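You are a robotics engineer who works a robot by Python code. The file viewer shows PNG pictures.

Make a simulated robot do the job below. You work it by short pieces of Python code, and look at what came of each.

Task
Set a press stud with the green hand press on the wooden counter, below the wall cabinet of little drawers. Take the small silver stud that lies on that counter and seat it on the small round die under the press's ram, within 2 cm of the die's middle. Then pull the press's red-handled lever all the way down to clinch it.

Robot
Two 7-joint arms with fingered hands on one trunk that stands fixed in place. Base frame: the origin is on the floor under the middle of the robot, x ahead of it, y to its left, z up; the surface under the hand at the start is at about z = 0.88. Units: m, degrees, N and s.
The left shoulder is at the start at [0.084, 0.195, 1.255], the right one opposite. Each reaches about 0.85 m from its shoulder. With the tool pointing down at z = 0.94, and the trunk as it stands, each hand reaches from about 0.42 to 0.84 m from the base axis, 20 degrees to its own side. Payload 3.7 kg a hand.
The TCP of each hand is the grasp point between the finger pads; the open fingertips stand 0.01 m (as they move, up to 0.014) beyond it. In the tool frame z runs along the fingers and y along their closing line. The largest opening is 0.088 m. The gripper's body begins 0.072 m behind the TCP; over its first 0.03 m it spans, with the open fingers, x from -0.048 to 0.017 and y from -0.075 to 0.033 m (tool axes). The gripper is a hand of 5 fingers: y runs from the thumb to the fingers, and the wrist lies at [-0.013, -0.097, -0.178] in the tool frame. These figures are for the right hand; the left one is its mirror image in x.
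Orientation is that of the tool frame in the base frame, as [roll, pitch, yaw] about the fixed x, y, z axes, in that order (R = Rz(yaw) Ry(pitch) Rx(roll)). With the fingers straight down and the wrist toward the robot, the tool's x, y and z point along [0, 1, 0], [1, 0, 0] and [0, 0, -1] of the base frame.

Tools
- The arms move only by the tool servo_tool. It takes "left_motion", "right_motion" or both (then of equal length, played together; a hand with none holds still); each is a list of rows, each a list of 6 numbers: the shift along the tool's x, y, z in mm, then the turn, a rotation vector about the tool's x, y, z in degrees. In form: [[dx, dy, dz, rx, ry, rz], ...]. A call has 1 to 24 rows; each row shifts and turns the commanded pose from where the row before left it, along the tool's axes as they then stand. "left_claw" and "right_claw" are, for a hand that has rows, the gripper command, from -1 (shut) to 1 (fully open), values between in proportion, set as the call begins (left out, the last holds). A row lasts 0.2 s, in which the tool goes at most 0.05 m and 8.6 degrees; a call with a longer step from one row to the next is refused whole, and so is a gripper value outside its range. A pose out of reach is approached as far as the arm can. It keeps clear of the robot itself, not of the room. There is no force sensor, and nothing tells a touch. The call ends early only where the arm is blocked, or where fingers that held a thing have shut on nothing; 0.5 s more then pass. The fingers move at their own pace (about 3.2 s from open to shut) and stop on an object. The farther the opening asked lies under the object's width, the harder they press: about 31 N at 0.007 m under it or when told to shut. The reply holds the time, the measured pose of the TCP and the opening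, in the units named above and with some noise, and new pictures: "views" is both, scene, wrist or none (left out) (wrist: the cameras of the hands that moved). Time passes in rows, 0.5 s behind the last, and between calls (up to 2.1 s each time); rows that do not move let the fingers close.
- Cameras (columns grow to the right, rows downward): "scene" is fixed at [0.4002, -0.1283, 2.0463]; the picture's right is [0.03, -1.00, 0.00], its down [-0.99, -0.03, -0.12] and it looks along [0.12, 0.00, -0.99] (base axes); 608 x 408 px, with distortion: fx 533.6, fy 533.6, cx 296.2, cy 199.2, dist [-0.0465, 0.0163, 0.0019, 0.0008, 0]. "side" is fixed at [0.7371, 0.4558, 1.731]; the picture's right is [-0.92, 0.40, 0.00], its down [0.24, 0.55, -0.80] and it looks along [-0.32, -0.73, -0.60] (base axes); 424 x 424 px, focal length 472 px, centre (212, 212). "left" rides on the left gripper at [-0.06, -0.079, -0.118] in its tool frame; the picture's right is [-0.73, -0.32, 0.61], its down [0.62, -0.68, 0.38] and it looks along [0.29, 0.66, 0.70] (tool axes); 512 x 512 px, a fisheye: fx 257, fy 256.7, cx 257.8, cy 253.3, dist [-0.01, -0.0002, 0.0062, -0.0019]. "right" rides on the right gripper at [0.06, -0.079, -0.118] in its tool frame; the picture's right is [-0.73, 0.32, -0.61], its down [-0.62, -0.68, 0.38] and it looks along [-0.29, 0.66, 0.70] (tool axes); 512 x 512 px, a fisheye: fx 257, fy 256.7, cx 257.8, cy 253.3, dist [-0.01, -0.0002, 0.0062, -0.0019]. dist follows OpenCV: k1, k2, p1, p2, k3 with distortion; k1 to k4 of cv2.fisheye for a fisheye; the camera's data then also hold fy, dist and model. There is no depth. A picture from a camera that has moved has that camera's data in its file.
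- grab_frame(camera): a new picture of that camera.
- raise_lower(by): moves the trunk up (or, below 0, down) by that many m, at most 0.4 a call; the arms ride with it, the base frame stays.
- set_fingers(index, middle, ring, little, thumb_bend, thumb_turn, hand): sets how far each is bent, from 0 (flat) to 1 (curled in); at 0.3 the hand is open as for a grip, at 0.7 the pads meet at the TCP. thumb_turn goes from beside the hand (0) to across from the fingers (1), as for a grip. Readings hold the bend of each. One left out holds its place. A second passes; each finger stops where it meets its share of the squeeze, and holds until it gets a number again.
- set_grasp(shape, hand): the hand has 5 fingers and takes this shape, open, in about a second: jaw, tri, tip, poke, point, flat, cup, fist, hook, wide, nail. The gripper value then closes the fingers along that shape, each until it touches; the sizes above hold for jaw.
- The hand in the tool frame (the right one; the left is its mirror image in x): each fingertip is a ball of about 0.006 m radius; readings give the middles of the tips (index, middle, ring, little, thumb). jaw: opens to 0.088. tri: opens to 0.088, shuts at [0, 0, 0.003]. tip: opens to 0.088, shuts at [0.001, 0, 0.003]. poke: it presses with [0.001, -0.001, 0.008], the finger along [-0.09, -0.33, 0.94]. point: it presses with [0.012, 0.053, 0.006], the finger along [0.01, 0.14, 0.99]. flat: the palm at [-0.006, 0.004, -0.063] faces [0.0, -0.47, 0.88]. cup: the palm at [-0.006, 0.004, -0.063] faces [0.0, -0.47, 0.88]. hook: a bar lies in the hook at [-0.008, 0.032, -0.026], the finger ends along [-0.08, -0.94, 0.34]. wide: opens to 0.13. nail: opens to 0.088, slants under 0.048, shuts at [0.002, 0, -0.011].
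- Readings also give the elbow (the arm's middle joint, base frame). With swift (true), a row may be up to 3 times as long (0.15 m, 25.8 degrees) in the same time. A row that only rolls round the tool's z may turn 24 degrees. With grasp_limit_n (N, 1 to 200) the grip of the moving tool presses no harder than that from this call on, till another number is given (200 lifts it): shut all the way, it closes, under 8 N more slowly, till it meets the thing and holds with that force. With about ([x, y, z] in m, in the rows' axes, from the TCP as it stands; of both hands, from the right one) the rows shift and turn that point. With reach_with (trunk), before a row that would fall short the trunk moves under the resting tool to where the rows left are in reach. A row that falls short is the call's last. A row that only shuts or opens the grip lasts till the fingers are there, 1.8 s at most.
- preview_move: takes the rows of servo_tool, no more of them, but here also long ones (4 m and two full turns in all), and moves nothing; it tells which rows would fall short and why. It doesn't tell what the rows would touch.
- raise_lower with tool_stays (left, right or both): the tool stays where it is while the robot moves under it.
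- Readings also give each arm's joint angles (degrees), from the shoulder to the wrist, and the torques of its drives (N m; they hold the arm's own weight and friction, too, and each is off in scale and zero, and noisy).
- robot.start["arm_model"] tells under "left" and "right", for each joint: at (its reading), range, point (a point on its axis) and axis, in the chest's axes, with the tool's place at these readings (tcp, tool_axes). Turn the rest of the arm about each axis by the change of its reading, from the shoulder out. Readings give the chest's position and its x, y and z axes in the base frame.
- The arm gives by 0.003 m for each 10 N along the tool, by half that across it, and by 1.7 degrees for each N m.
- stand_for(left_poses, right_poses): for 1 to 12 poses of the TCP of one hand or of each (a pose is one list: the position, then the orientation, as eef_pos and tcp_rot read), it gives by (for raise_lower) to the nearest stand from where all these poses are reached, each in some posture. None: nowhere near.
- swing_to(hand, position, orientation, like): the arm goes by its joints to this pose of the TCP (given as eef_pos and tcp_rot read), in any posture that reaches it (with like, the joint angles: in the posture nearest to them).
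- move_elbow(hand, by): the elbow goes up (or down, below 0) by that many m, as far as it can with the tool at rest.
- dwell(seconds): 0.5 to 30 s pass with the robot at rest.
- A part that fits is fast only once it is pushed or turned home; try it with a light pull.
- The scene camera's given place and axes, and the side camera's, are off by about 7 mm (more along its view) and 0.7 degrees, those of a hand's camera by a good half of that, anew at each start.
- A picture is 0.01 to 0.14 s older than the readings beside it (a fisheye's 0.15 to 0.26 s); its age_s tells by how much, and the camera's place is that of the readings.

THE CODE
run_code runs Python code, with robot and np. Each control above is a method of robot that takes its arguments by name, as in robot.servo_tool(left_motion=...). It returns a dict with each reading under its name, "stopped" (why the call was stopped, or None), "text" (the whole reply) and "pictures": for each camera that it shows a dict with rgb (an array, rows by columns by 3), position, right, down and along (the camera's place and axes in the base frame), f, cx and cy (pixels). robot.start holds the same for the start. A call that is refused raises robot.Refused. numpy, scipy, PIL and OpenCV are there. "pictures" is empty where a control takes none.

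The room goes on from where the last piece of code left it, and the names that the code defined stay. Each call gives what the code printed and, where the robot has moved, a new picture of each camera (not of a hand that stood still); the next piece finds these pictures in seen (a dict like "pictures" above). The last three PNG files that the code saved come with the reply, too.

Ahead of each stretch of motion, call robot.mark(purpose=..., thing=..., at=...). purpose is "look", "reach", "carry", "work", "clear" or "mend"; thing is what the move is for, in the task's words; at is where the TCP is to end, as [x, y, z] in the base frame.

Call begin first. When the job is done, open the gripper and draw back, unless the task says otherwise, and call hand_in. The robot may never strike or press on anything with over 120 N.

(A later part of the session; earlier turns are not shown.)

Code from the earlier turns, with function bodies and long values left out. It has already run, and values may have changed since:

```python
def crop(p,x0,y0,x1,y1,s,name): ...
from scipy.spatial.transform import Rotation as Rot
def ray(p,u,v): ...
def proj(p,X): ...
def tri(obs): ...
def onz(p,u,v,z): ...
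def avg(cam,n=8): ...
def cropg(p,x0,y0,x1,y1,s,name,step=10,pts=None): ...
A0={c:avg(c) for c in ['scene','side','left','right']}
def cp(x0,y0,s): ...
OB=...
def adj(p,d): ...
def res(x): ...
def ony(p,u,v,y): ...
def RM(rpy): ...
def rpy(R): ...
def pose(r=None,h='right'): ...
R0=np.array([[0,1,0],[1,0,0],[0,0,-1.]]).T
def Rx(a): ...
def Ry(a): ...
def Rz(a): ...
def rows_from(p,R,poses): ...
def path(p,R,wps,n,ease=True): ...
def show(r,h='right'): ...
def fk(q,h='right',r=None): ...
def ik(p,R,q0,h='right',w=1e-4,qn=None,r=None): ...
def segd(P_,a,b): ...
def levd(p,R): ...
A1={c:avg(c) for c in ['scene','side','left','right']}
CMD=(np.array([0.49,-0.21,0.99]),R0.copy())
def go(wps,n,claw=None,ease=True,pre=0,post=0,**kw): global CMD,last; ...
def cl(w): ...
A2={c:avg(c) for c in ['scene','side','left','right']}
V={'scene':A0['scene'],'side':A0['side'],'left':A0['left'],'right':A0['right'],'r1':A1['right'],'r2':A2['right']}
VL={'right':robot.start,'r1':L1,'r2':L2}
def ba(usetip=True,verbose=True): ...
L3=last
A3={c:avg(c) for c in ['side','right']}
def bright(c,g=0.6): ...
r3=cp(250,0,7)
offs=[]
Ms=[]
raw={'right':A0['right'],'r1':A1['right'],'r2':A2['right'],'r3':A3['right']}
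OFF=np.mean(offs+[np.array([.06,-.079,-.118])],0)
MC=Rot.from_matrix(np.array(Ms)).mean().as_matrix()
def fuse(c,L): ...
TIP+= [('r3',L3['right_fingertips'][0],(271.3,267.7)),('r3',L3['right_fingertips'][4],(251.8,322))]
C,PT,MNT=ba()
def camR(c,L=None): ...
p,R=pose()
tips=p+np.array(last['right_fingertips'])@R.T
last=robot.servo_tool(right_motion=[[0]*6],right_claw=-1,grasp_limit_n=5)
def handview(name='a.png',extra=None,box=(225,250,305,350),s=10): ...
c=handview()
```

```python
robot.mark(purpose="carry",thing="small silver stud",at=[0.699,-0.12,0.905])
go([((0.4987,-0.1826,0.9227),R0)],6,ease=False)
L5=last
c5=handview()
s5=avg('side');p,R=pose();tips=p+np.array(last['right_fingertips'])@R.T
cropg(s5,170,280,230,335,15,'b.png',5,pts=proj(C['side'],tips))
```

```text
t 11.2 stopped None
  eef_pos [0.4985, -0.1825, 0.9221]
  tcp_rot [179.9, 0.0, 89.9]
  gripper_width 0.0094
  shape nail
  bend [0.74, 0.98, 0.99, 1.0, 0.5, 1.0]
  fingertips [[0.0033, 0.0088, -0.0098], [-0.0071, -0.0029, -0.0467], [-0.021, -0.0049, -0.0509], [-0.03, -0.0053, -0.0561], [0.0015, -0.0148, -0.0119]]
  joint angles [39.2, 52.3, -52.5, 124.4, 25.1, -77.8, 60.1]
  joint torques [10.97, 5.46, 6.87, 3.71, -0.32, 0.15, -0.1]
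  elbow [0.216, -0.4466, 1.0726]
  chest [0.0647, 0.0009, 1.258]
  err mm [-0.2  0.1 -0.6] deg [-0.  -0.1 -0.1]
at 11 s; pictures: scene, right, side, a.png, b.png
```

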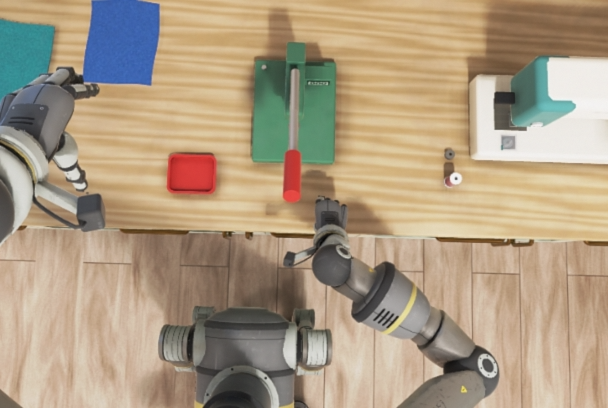

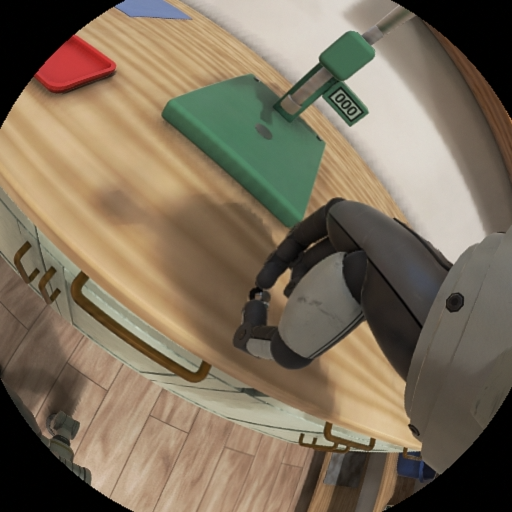

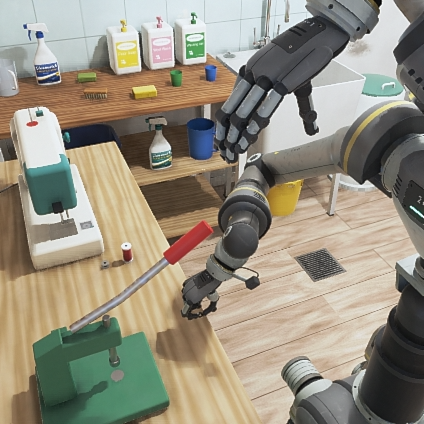

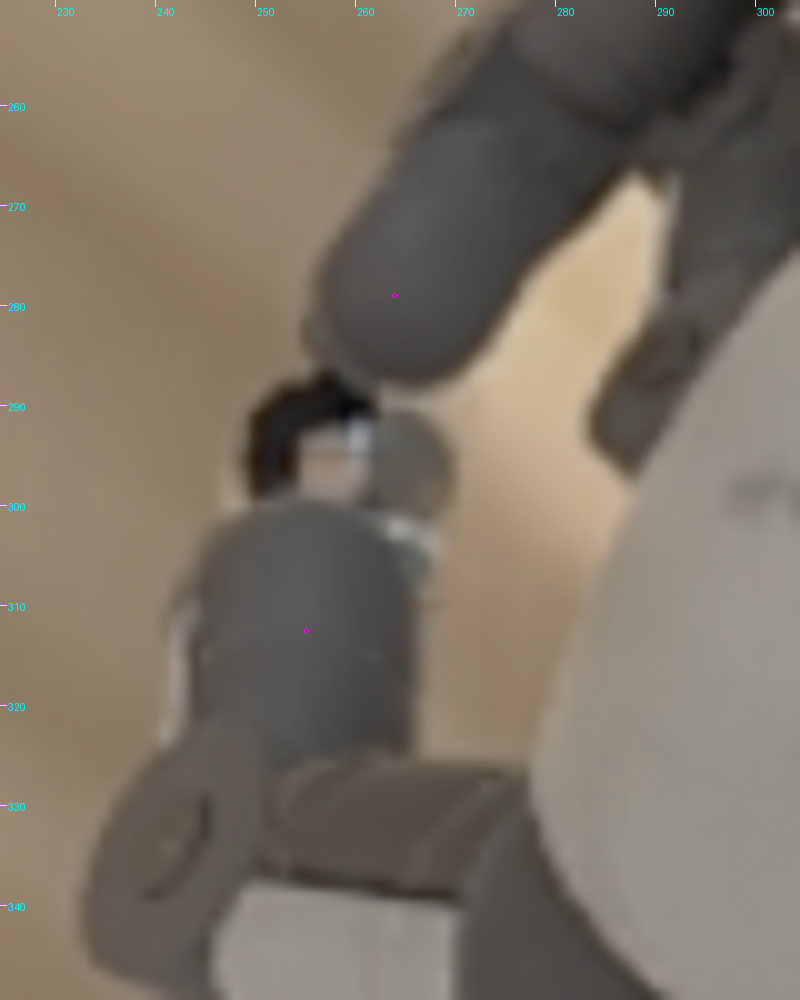

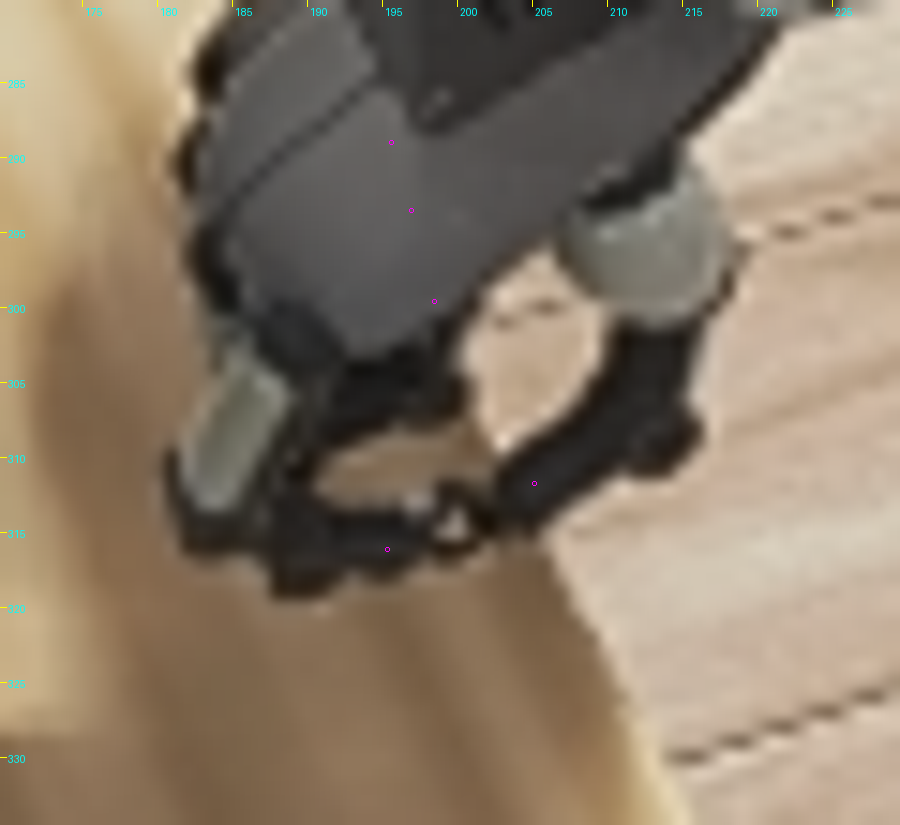

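```python
p,R=pose()
T=lambda X:(R.T@(X-p)).round(4)
sdc=dict(C['side'])
for n,a,b in [('stud',(258.3,297.6),(199.8,314.5)),('mid DIP',(289,285),(198.5,305.5)),('idx MCP',(335,210),(189.3,301.5)),('idx PIP',(290,243),(184,314)),('thumb IP',(244,337),(213.5,308.5))]:
    X,e=tri([(c5,*a),(sdc,*b)]);print(n,T(X),e)
def on_tx(c,u,v,x):
    o,d=ray(c,u,v);o=R.T@(o-p);d=R.T@d;return (o+d*(x-o[0])/d[0]).round(4)
print('stud',on_tx(c5,258.3,297.6,.002),on_tx(c5,265.3,295.5,.002))
for uv in[(283,292),(289,285)]:print(on_tx(c5,*uv,-.002),on_tx(c5,*uv,-.008))
for uv in [(194,303),(191,303),(198,301),(202,298),(206,295),(213,301)]:print('palm edge',[on_tx(sdc,*uv,x) for x in(.015,.02)])
cropg(bright(c5),225,180,400,380,5,'a.png')
l5=avg('left');cropg(l5,455,255,512,335,12,'b.png')
TH=27
Rl=Rx(TH)@R0
ST=np.array([.002,-.003,-.007])
pre=np.array([0.697,-0.152,0.925])-Rl@ST
ps=path(CMD[0],CMD[1],[((0.60,-0.18,0.935),Rx(15)@R0),(pre,Rl)],14)
print(pre,robot.preview_move(right_motion=rows_from(*CMD,ps+[(np.array([0.697,-0.12,0.912])-Rl@ST,Rl)]))['text'])
```

```text
stud [ 0.0009 -0.0026 -0.0075] [0.0, 0.0]
mid DIP [-0.0015 -0.0014 -0.0323] [0.0016, 0.0016]
idx MCP [ 0.0096  0.0235 -0.067 ] [0.0014, 0.0014]
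idx PIP [ 0.0019  0.0333 -0.0241] [0.0014, 0.0014]
thumb IP [ 0.005  -0.0333 -0.0178] [0.0002, 0.0002]
stud [ 0.002  -0.0041 -0.0096] [ 0.002  -0.0049 -0.0162]
[-0.002  -0.0028 -0.0255] [-0.008   0.0049 -0.0164]
[-0.002   0.0008 -0.0287] [-0.008   0.0088 -0.02  ]
palm edge [array([ 0.015 ,  0.0155, -0.0666]), array([ 0.02  ,  0.0173, -0.0725])]
palm edge [array([ 0.015 ,  0.0221, -0.0694]), array([ 0.02  ,  0.0238, -0.0753])]
palm edge [array([ 0.015 ,  0.0066, -0.0689]), array([ 0.02  ,  0.0085, -0.0749])]
palm edge [array([ 0.015 , -0.0024, -0.0743]), array([ 0.02  , -0.0004, -0.0802])]
palm edge [array([ 0.015 , -0.0113, -0.0797]), array([ 0.02  , -0.0093, -0.0855])]
palm edge [array([ 0.015 , -0.0273, -0.0548]), array([ 0.02  , -0.0252, -0.0608])]
[ 0.7        -0.15060408  0.91785497] every row is in reach
right fingertips at the last pose, as now bent (base frame): [[0.709, -0.121, 0.915], [0.697, -0.146, 0.943], [0.695, -0.161, 0.941], [0.694, -0.171, 0.941], [0.686, -0.122, 0.916]]
at 11 s; pictures: scene, side, a.png, b.png
```

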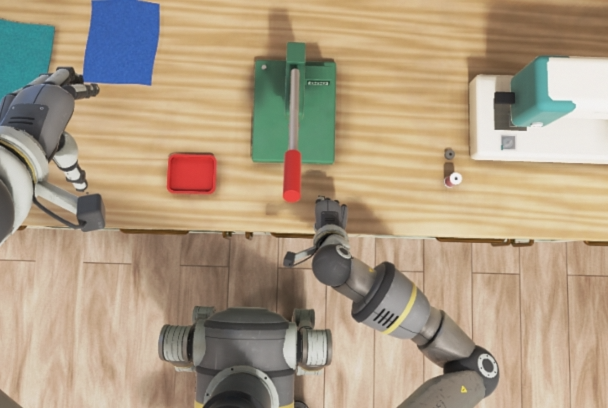

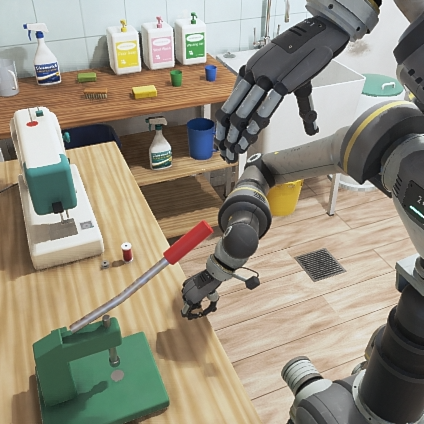

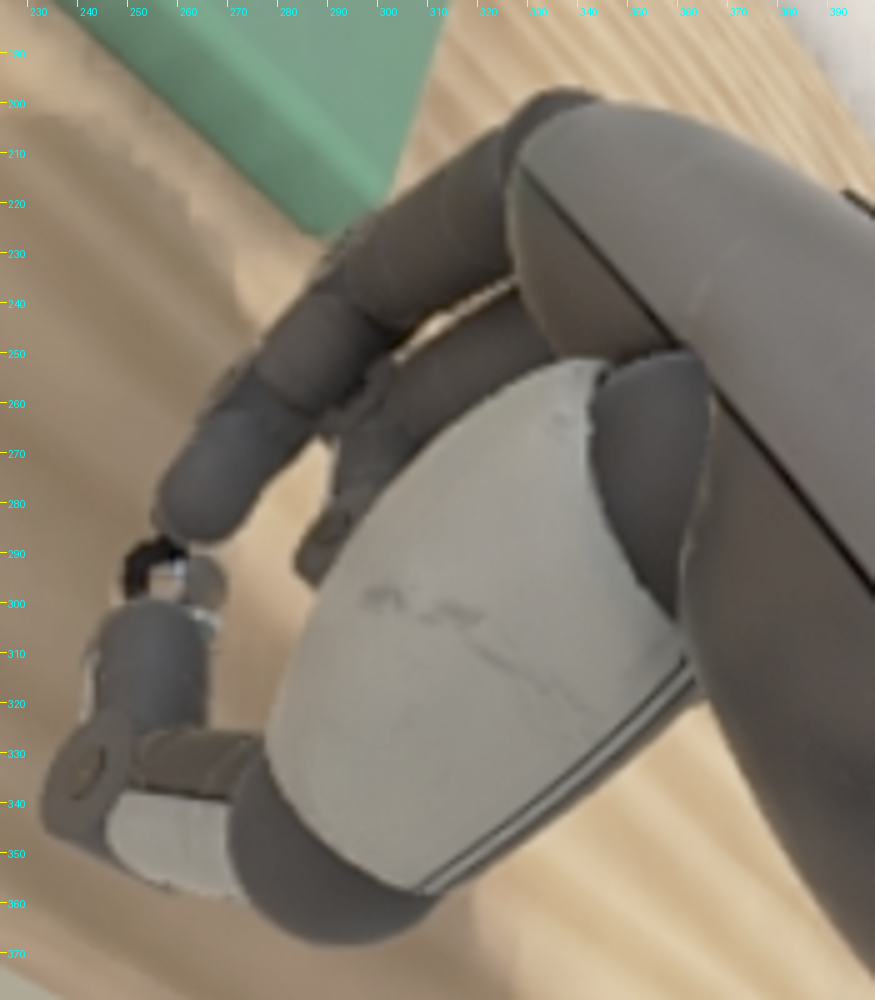

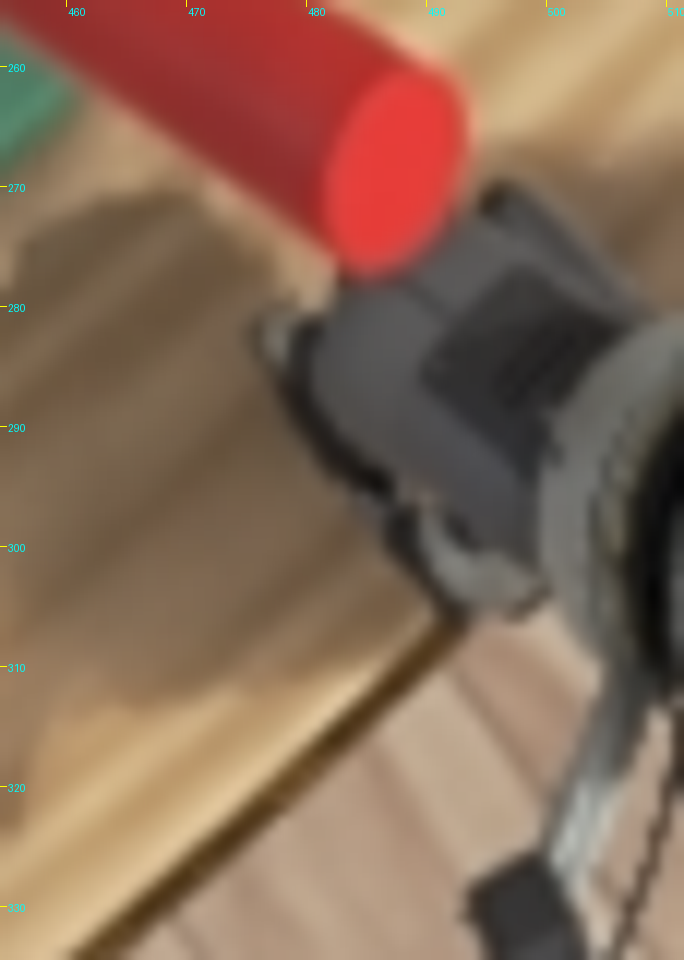

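```python
TH=26;Rl=Rx(TH)@R0
ST=np.array([.0015,-.003,-.0073])
pre=np.array([0.697,-0.147,0.920])-Rl@ST
go([((0.58,-0.18,0.932),Rx(14)@R0),((0.67,-0.168,0.923),Rl),(pre,Rl)],16)
L6=last
c6=handview(extra=[PT['die'],PT['rambot']],box=(190,160,380,360),s=5)
s6=avg('side');p,R=pose();tips=p+np.array(last['right_fingertips'])@R.T
cropg(s6,80,300,170,395,10,'b.png',5,pts=proj(C['side'],tips))
```

```text
t 14.7 stopped None
  eef_pos [0.7004, -0.1451, 0.9104]
  tcp_rot [-179.9, -26.1, 89.8]
  gripper_width 0.0096
  shape nail
  bend [0.74, 0.97, 0.99, 1.0, 0.5, 1.0]
  fingertips [[0.0029, 0.0085, -0.0111], [-0.007, -0.003, -0.0451], [-0.021, -0.0049, -0.0509], [-0.03, -0.0053, -0.0561], [0.0027, -0.0142, -0.0109]]
  joint angles [54.2, 31.2, -47.7, 71.8, 55.4, -48.7, 33.5]
  joint torques [17.5, 3.63, 6.71, 4.62, -0.03, 0.55, -0.04]
  elbow [0.3158, -0.3479, 1.0685]
  chest [0.0651, 0.0004, 1.2566]
  err mm [ 0.4  0.  -2.4] deg [ 0.1   0.09 -0.16]
at 15 s; pictures: scene, right, side, a.png, b.png
```

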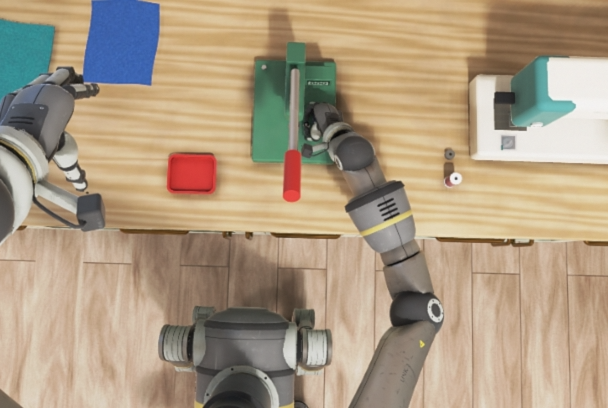

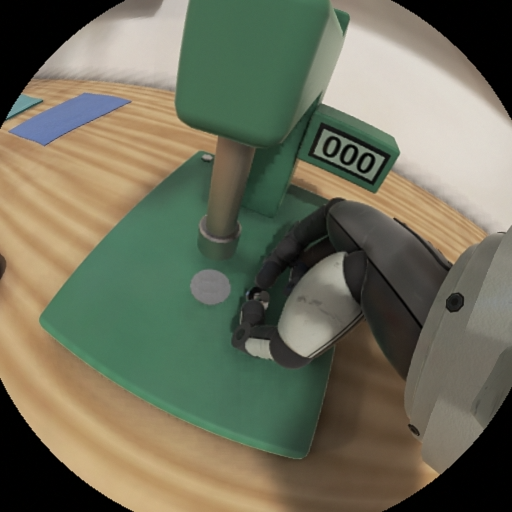

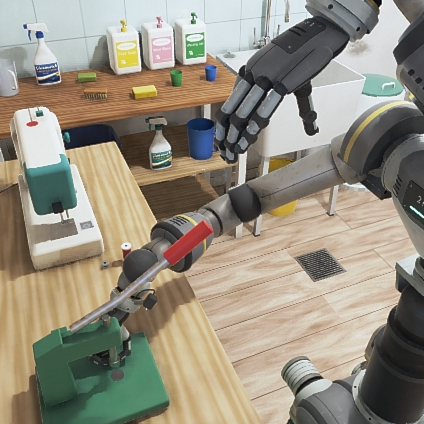

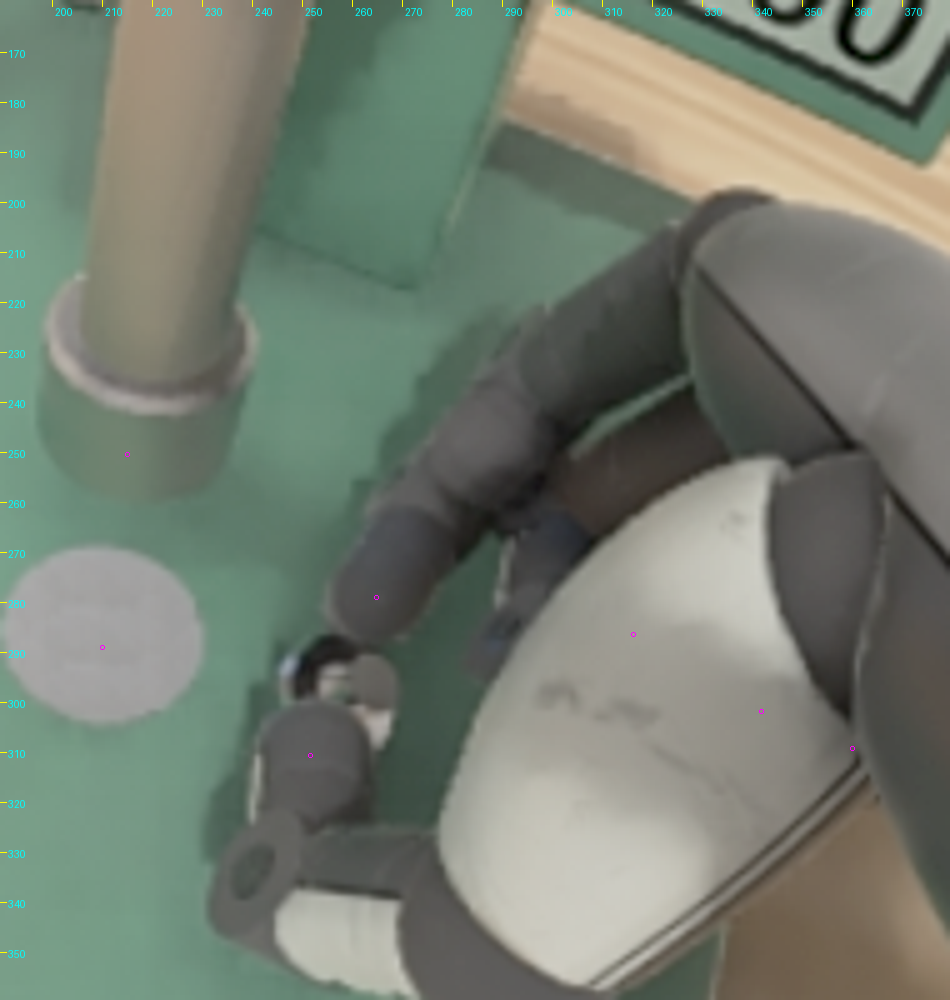

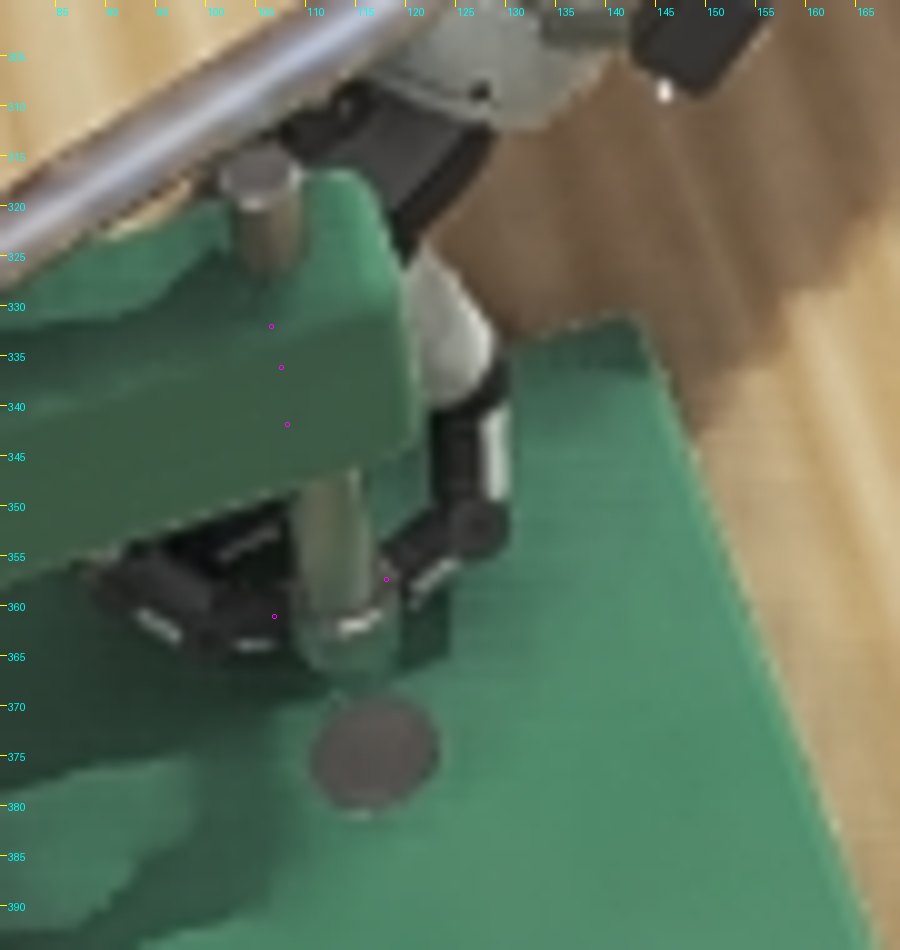

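```python
raw['r6']=avg('right');VL['r6']=L6;V['r6']=fuse(raw['r6'],L6)
im=raw['r6']['rgb'].astype(float)[262:312,185:235];m=(im[...,0]>0.85*im[...,1])&(im[...,0]>80);yy,xx=np.nonzero(m);print(xx.mean()+185,yy.mean()+262,m.sum())
OB['die']['r6']=(xx.mean()+185,yy.mean()+262-0.8)
cropg(raw['r6'],190,90,410,270,5,'a.png')
C,PT,MNT=ba()
c6=camR(raw['r6']);p,R=pose()
print('stud',on_tx(c6,256.8,297.5,.002),on_tx(c6,256.8,297.5,.001),on_tx(c6,256.8,297.5,.003))
```

```text
209.9308176100629 286.54716981132077 1113
mount [-0.0005 -0.0018 -0.0011] [-0.17 -0.09 -0.07]
stud [ 0.499  -0.1811  0.8824] [1.2 0.9 1.8] {'side': [0.1, -0.3], 'scene': [-0.0, -0.3], 'right': [-0.2, 0.0], 'left': [-0.2, 0.1], 'r1': [0.1, -0.1], 'r2': [0.3, -0.0], 'r3': [-0.3, 0.1]}
die [ 0.6982 -0.1187  0.9062] [1.2 0.8 1.5] {'side': [0.1, 0.3], 'right': [-0.0, -0.2], 'left': [0.1, -0.6], 'r1': [0.2, 0.1], 'r2': [0.0, -0.3], 'r3': [-0.1, -0.0], 'r6': [0.0, 0.2]}
hend [ 0.5035 -0.1204  1.2266] [1.1 1.  1.6] {'side': [-0.1, 0.1], 'right': [-0.1, 0.0], 'left': [0.1, -0.1], 'scene': [-0.1, -0.1]}
ramtop [ 0.6974 -0.1193  1.0805] [1.3 0.9 1.4] {'side': [0.2, -0.1], 'right': [0.2, -0.2], 'r1': [-0.1, -0.3], 'r2': [-0.0, 0.4]}
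cFL [ 0.6198 -0.0318  0.9034] [2.2 2.2 4.6] {'side': [0.2, -0.0], 'right': [-0.5, 0.1], 'left': [-0.6, 0.3], 'scene': [0.9, -0.5]}
cFR [ 0.6198 -0.2074  0.9032] [2.4 2.6 5.1] {'side': [0.1, -0.1], 'right': [0.5, 0.3], 'scene': [-0.5, -0.1]}
cBR [ 0.8436 -0.2065  0.909 ] [ 7.6  3.  13.8] {'right': [0.7, 0.0], 'scene': [-0.4, 0.3]}
cBL [ 0.8414 -0.0287  0.9136] [12.1  3.1 26.4] {'left': [-0.5, -0.1], 'scene': [0.2, 0.3]}
screw [ 0.8277 -0.0479  0.9091] [1.8 1.1 1.7] {'left': [-0.0, 0.6], 'scene': [-0.0, -0.1], 'r1': [0.1, 0.1], 'r2': [-0.1, 0.2], 'r3': [0.2, -0.1]}
colBL [ 0.8255 -0.1018  1.0512] [1.6 1.1 1.9] {'side': [-0.2, -0.0], 'scene': [0.2, 0.6], 'left': [-0.3, 0.0], 'right': [-0.1, -0.1]}
colBR [ 0.8271 -0.1354  1.0493] [1.6 1.2 1.9] {'scene': [-0.5, 0.1], 'left': [0.1, -0.1], 'right': [0.5, 0.1], 'side': [0.0, -0.0]}
bob [ 0.6483 -0.4619  0.8944] [1.8 1.5 2.6] {'side': [0.1, 0.0], 'right': [-0.2, -0.1], 'left': [0.0, 0.1], 'scene': [0.3, -0.1]}
spool [ 0.5888 -0.4644  0.9304] [1.6 1.4 1.8] {'side': [-0.1, 0.0], 'right': [-0.1, 0.5], 'scene': [-0.0, 0.1], 'r1': [0.0, -0.3]}
levroot [ 0.761  -0.1189  1.0774] [2.4 2.1 3.5] {'side': [-0.9, -0.1], 'right': [-1.3, -0.2], 'left': [0.5, 0.0], 'scene': [0.2, 0.2]}
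hstart [ 0.5794 -0.1203  1.176 ] [1.9 1.8 2.9] {'side': [-0.8, 0.2], 'right': [-2.0, 0.0], 'left': [0.3, -0.5], 'scene': [0.2, -0.1]}
studtop [ 0.4991 -0.1816  0.8889] [1.4 1.  2. ] {'r1': [-0.0, -0.1], 'r2': [0.1, 0.1], 'r3': [-0.1, -0.0]}
rambot [ 0.6948 -0.1192  0.9475] [2.5 0.9 1.6] {'r1': [0.2, 0.2], 'r2': [-0.3, -0.3], 'r3': [0.2, 0.1]}
screw2 [ 0.8299 -0.1884  0.9084] [2.9 1.1 1.9] {'right': [0.4, 0.5], 'r1': [-0.2, 0.2], 'r2': [0.1, -0.1], 'r3': [-0.0, -0.3]}
cnt [ 0.7668 -0.1655  0.9892] [1.5 0.9 1.5] {'r1': [-0.1, 0.2], 'r2': [0.1, -0.2], 'right': [-0.1, -0.0], 'scene': [0.1, -0.1], 'r3': [-0.0, 0.1]}
stud [ 0.002  -0.0041 -0.0094] [ 0.001  -0.0028 -0.0074] [ 0.003  -0.0055 -0.0113]
at 15 s; pictures: a.png
```

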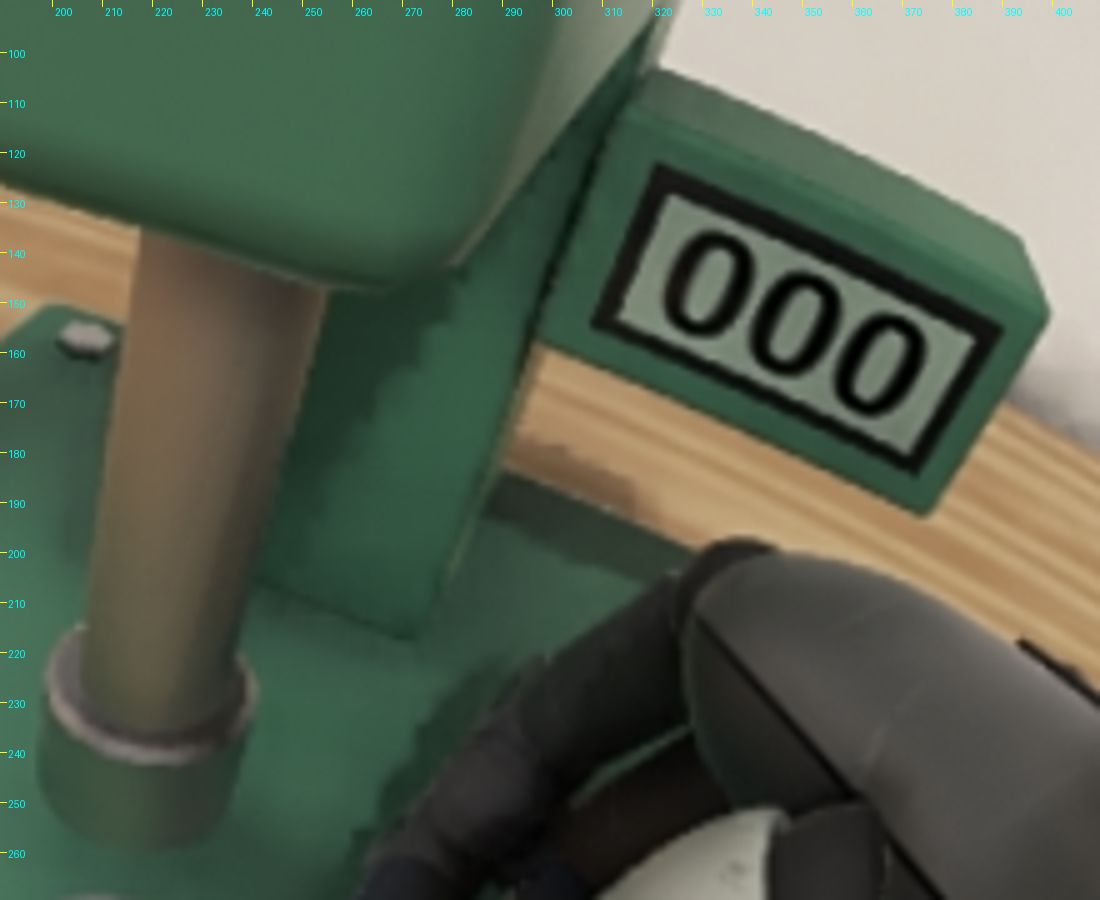

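```python
b=CMD[0].copy()
go([(b+[0.0006,0.024,-0.001],Rl),(b+[0.0006,0.027,-0.0062],Rl)],8)
L7=last
c7=handview(extra=[PT['die']],box=(215,190,365,360),s=6)
s7=avg('side');p,R=pose();tips=p+np.array(last['right_fingertips'])@R.T
cropg(bright(s7),90,340,145,395,16,'b.png',5,pts=proj(C['side'],np.vstack([tips,PT['die']])))
```

```text
t 16.7 stopped None
  eef_pos [0.7007, -0.117, 0.9071]
  tcp_rot [-179.9, -26.1, 89.8]
  gripper_width 0.0097
  shape nail
  bend [0.74, 0.97, 0.99, 1.0, 0.5, 1.0]
  fingertips [[0.0029, 0.0085, -0.0111], [-0.007, -0.003, -0.0451], [-0.021, -0.0049, -0.0509], [-0.03, -0.0053, -0.0561], [0.0027, -0.0142, -0.0109]]
  joint angles [54.2, 28.4, -48.5, 71.7, 51.8, -48.8, 36.7]
  joint torques [17.44, 2.26, 6.38, 4.16, -0.04, 0.51, -0.05]
  elbow [0.3208, -0.3317, 1.065]
  chest [0.0649, 0.0003, 1.2566]
  err mm [0.1 1.1 0.5] deg [ 0.1   0.09 -0.16]
at 17 s; pictures: scene, right, side, a.png, b.png
```

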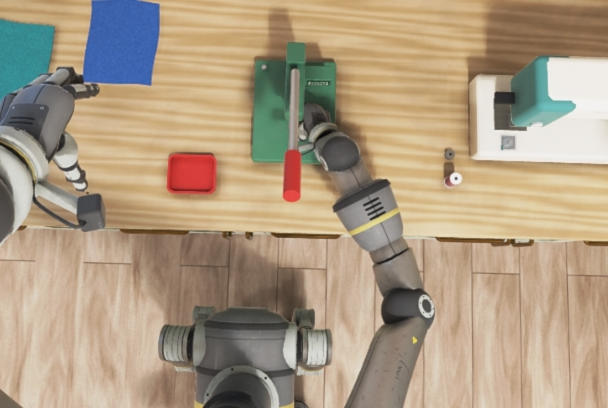

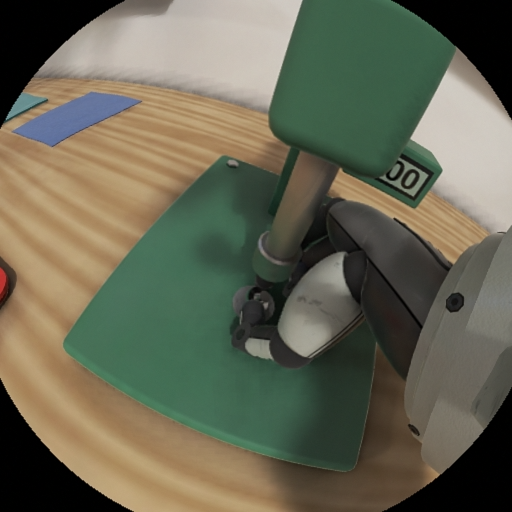

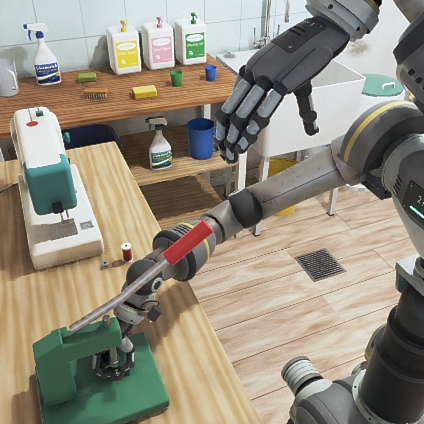

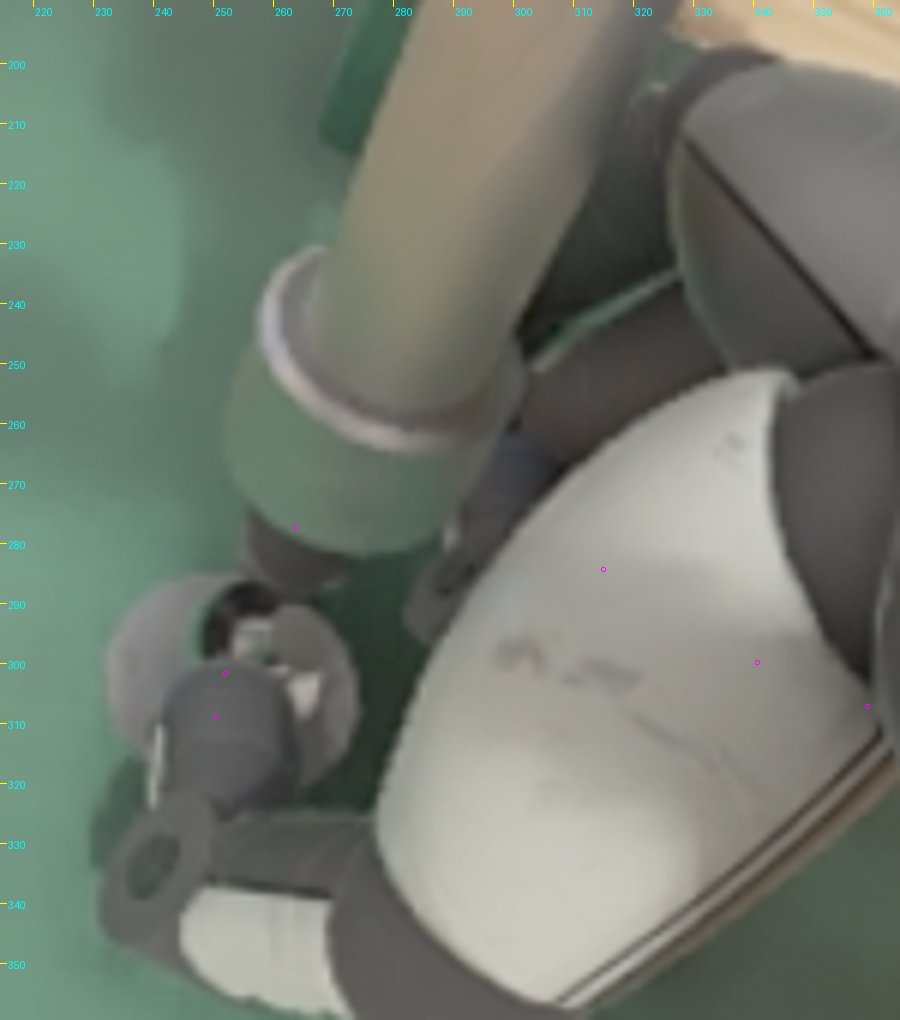

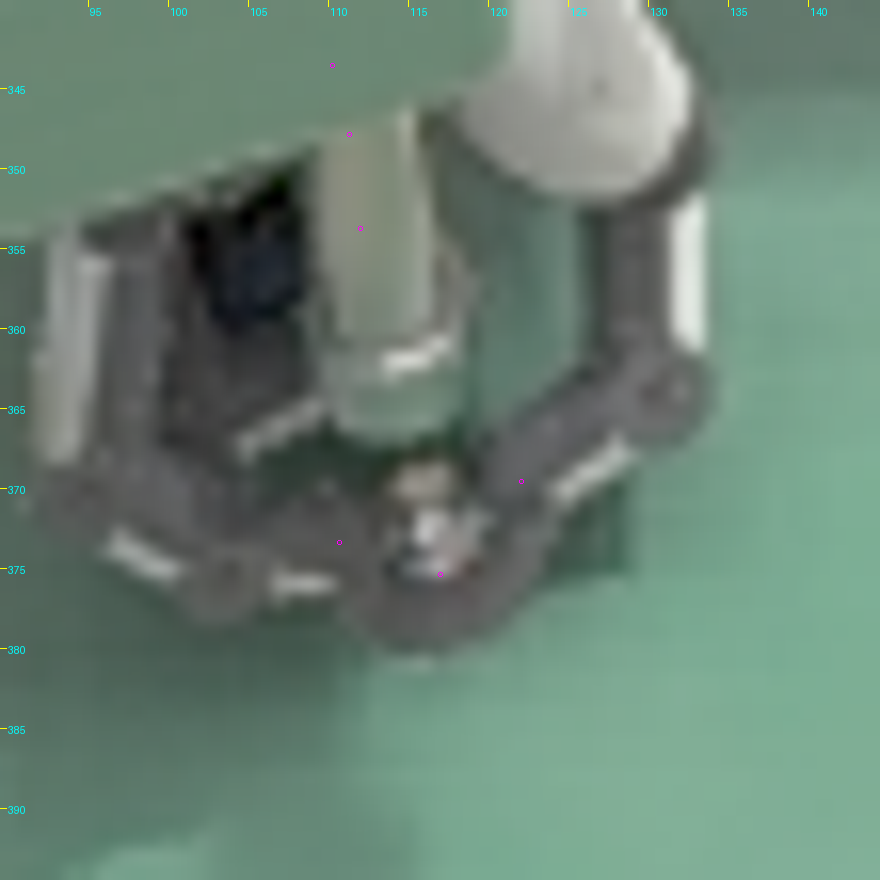

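```python
print(tri([(c7,256.8,297.5),(C['side'],116.3,372.6)]))
print(tri([(c7,264,295.5),(C['side'],115.8,369.6)]))
print(tri([(c7,253.3,303.5),(C['side'],116.9,375.1)]))
print(p+R@ST)
```

```text
(array([ 0.69817066, -0.12032426,  0.91308758]), [0.0003, 0.0003])
(array([ 0.69777616, -0.12346611,  0.91858547]), [0.0003, 0.0003])
(array([ 0.69806246, -0.11989463,  0.90529985]), [0.0002, 0.0002])
[ 0.69770625 -0.11885637  0.9143202 ]
at 17 s; pictures: none, as the robot has not moved
```

```python
go([(CMD[0]+[0,0,-0.0022],Rl)],2)
robot.mark(purpose="clear",thing="small silver stud",at=[0.70,-0.118,0.905])
last=robot.servo_tool(right_motion=[[0]*6],right_claw=cl(0.028));show(last)
c8=handview(extra=[PT['die']],box=(215,240,315,360),s=8)
s8=avg('side');p,R=pose();tips=p+np.array(last['right_fingertips'])@R.T
cropg(bright(s8),90,340,145,395,16,'b.png',5,pts=proj(C['side'],np.vstack([tips,PT['die']])))
```

```text
t 17.6 stopped None
  eef_pos [0.7005, -0.119, 0.905]
  tcp_rot [-179.9, -26.1, 89.8]
  gripper_width 0.0101
  shape nail
  bend [0.74, 0.97, 0.99, 1.0, 0.5, 1.0]
  fingertips [[0.0029, 0.0085, -0.0111], [-0.007, -0.003, -0.0451], [-0.021, -0.0049, -0.0509], [-0.03, -0.0053, -0.0561], [0.0034, -0.0147, -0.0119]]
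  joint angles [54.1, 28.3, -48.5, 71.3, 51.7, -48.4, 36.5]
  joint torques [17.35, 2.12, 6.49, 4.3, 0.06, 0.57, -0.09]
  elbow [0.321, -0.3327, 1.0643]
  chest [0.0649, 0.0003, 1.2566]
  err mm [-0.1 -0.9  0.6] deg [ 0.1   0.09 -0.16]
t 19.3 stopped None
  eef_pos [0.7005, -0.1191, 0.905]
  tcp_rot [-179.9, -26.1, 89.8]
  gripper_width 0.0275
  shape nail
  bend [0.68, 0.93, 0.95, 0.97, 0.5, 1.0]
  fingertips [[0.0011, 0.02, -0.01], [-0.0074, -0.0027, -0.0396], [-0.0212, -0.0055, -0.047], [-0.031, -0.0057, -0.0531], [0.0013, -0.0204, -0.013]]
  joint angles [54.1, 28.3, -48.5, 71.3, 51.7, -48.4, 36.5]
  joint torques [17.47, 2.29, 6.59, 4.38, -0.01, 0.49, -0.06]
  elbow [0.321, -0.3327, 1.0643]
  chest [0.065, 0.0003, 1.2566]
at 19 s; pictures: scene, right, side, a.png, b.png
```

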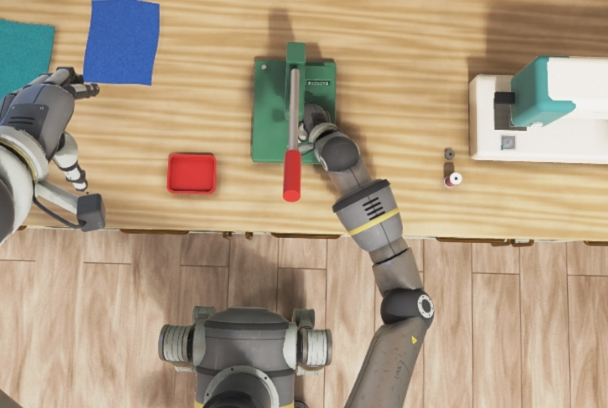

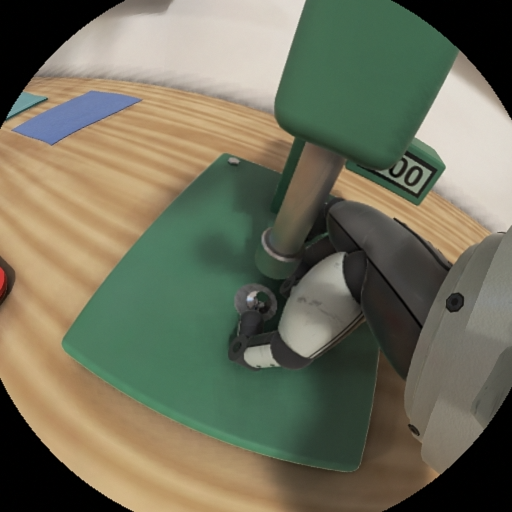

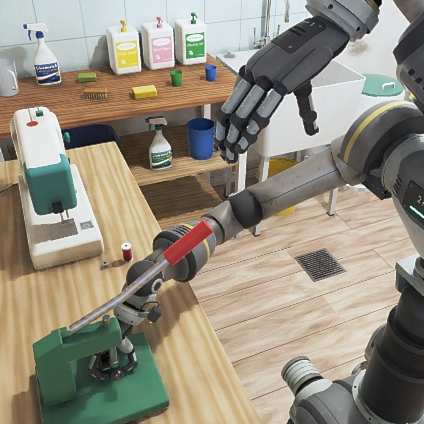

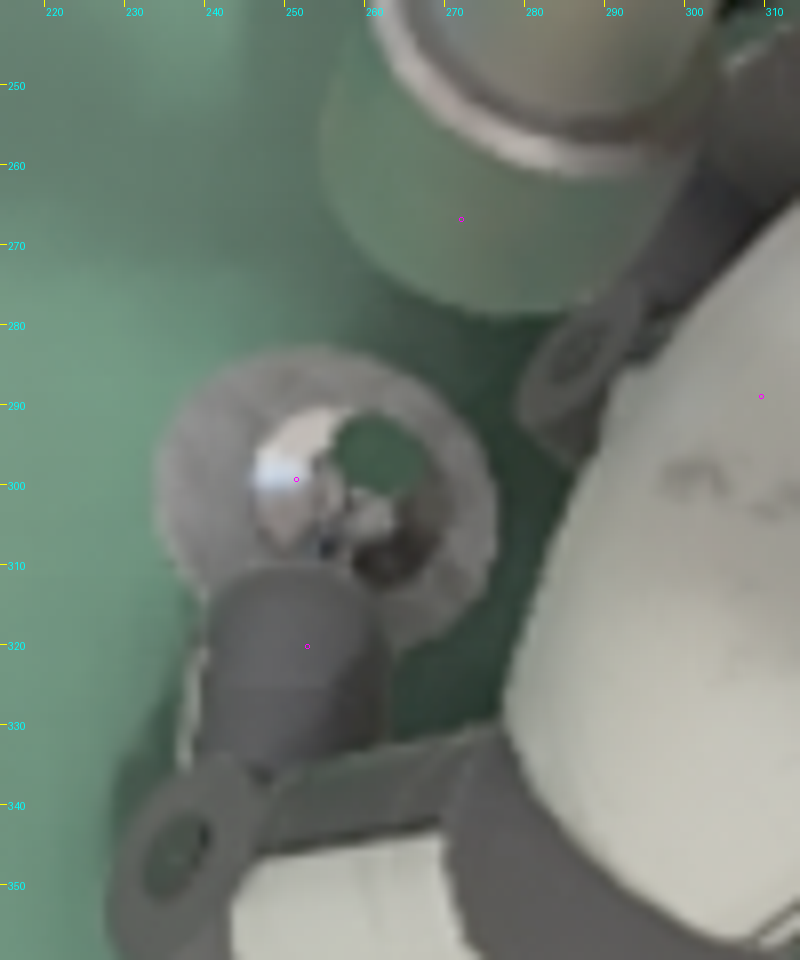

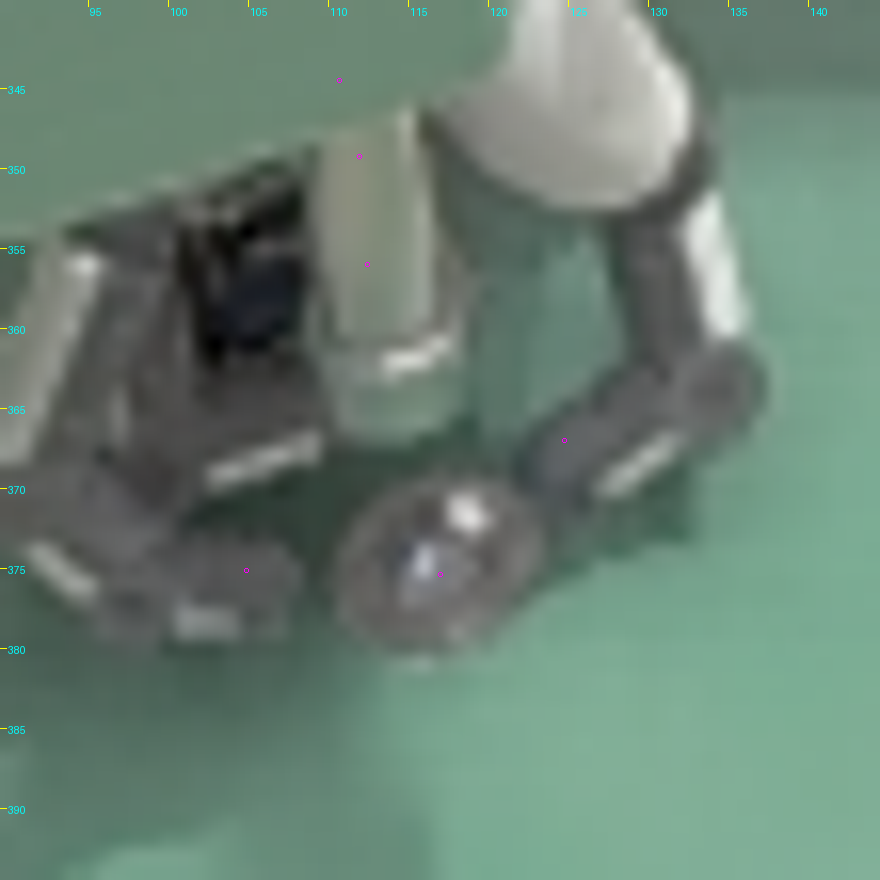

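```python
print('stud',tri([(c8,258,301.6),(C['side'],117.2,373.7)]),'die',tri([(c8,255.2,301.8),(C['side'],116.9,375.1)]))
print('cabinet corner',tri([(C['right'],189,68),(C['left'],326,145)]))
Y=np.array([0,1.,0])
PIV=np.array([0.759,-0.120,1.075]);HC=np.array([0.540,-0.1203,1.202]);A_H=33.7;BETA=30
def RL(a,beta=BETA):
    a=np.radians(a);b=np.radians(beta);n=np.array([-np.sin(a),0,-np.cos(a)])
    y=-Y*np.cos(b)-n*np.sin(b);z=n*np.cos(b)-Y*np.sin(b);return np.array([np.cross(y,z),y,z]).T
HT=np.array([0.012,0.002,-0.048])
def lev(phi,ht=None,piv=None):
    ht=HT if ht is None else np.array(ht);piv=PIV if piv is None else piv
    Q=Ry(-phi);R=Q@RL(A_H);return piv+Q@(HC-piv)-R@ht,R
pl,Rl0=pose(h='left')
prel=lev(0,[0.012,0.0,0.04])
print(prel[0],rpy(prel[1]),lev(0)[0],lev(35)[0],np.degrees(Rot.from_matrix(prel[1]@Rl0.T).magnitude()))
q=np.array(last['left_joint angles'])
seq=path(pl,Rl0,[prel],8,ease=False)+[lev(f) for f in(0,10,20,30,40,50,60)]
for p_,R_ in seq:
    q,e=ik(p_,R_,q,'left');pts=fk(q,'left')[2];print(p_.round(3),q.round(),round(e,4),pts[3].round(2),pts[5].round(2))
print(robot.preview_move(left_motion=rows_from(pl,Rl0,seq))['text'])
```

```text
stud (array([ 0.69739068, -0.12225044,  0.90717707]), [0.0007, 0.0007]) die (array([ 0.6983908 , -0.12102699,  0.90445187]), [0.0004, 0.0004])
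cabinet corner (array([ 0.93138909, -0.07997705,  1.25116211]), [0.0005, 0.0005])
[ 0.54923693 -0.1003      1.23747787] [150.   33.7   0. ] [ 0.50639726 -0.14256795  1.1732425 ] [ 0.49573037 -0.14256795  1.01058856] 90.14793802701489
[0.529 0.069 1.472] [ 134.   27.  -72.   78.  -86.  100. -132.] 0.0 [0.32 0.32 1.45] [0.44 0.12 1.65]
[0.532 0.045 1.438] [ 127.   30.  -69.   84.  -83.   91. -134.] 0.0 [0.34 0.34 1.42] [0.45 0.12 1.61]
[0.535 0.02  1.405] [ 119.   32.  -66.   88.  -81.   83. -138.] 0.0 [0.35 0.35 1.38] [0.47 0.13 1.56]
[ 0.538 -0.004  1.371] [ 111.   32.  -63.   90.  -78.   75. -145.] 0.0 [0.37 0.35 1.34] [0.5  0.13 1.52]
[ 0.541 -0.028  1.338] [ 103.   30.  -61.   90.  -74.   70. -155.] 0.0 [0.38 0.34 1.3 ] [0.52 0.12 1.47]
[ 0.543 -0.052  1.304] [  95.   27.  -58.   87.  -70.   66. -167.] 0.0 [0.39 0.32 1.26] [0.55 0.11 1.42]
[ 0.546 -0.076  1.271] [  74.    8.  -28.   84.  -90.   87. -172.] 0.1082 [0.4  0.23 1.15] [0.58 0.1  1.37]
[ 0.549 -0.1    1.237] [  69.    5.  -27.   85.  -90.   85. -172.] 0.4611 [0.39 0.21 1.12] [0.58 0.08 1.33]
[ 0.506 -0.143  1.173] [  64.    9.  -40.   93.  -90.   72. -172.] 0.399 [0.38 0.23 1.1 ] [0.54 0.03 1.27]
[ 0.493 -0.143  1.128] [  74.   22.  -64.  104.  -90.   47. -172.] 0.4946 [0.38 0.3  1.14] [0.49 0.02 1.24]
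[ 0.488 -0.143  1.081] [  99.   26. -105.  108.  -90.   10. -172.] 0.4614 [0.4  0.32 1.26] [0.47 0.02 1.19]
[ 0.491 -0.143  1.034] [ 116.   11. -137.   97. -119.  -27. -140.] 0.0001 [0.4  0.24 1.34] [0.51 0.03 1.14]
[ 0.502 -0.143  0.988] [ 105.   14. -131.   95. -120.  -19. -157.] 0.0 [0.41 0.26 1.28] [0.5  0.03 1.09]
[ 0.521 -0.143  0.945] [  95.   16. -125.   90. -123.  -15. -171.] 0.0 [0.41 0.27 1.23] [0.5  0.03 1.05]
[ 0.548 -0.143  0.905] [  83.   17. -115.   82. -140.  -12. -172.] 0.0 [0.4  0.27 1.17] [0.51 0.03 1.01]
left hand would fall short: row 7, 8, 9, 10, 11, 12, 13, 14, 15 (row 7: joint 7 at its end (1 is at the shoulder); short by 0.012 m and 4.0 degrees; another posture of the arm reaches the last pose; with reach_with the robot looks for a place from which the rows are in reach)
left fingertips at the last pose, as now bent (base frame): [[0.532, -0.187, 0.925], [0.545, -0.188, 0.931], [0.557, -0.187, 0.939], [0.563, -0.177, 0.957], [0.559, -0.101, 0.884]]
at 19 s; pictures: scene, side
```

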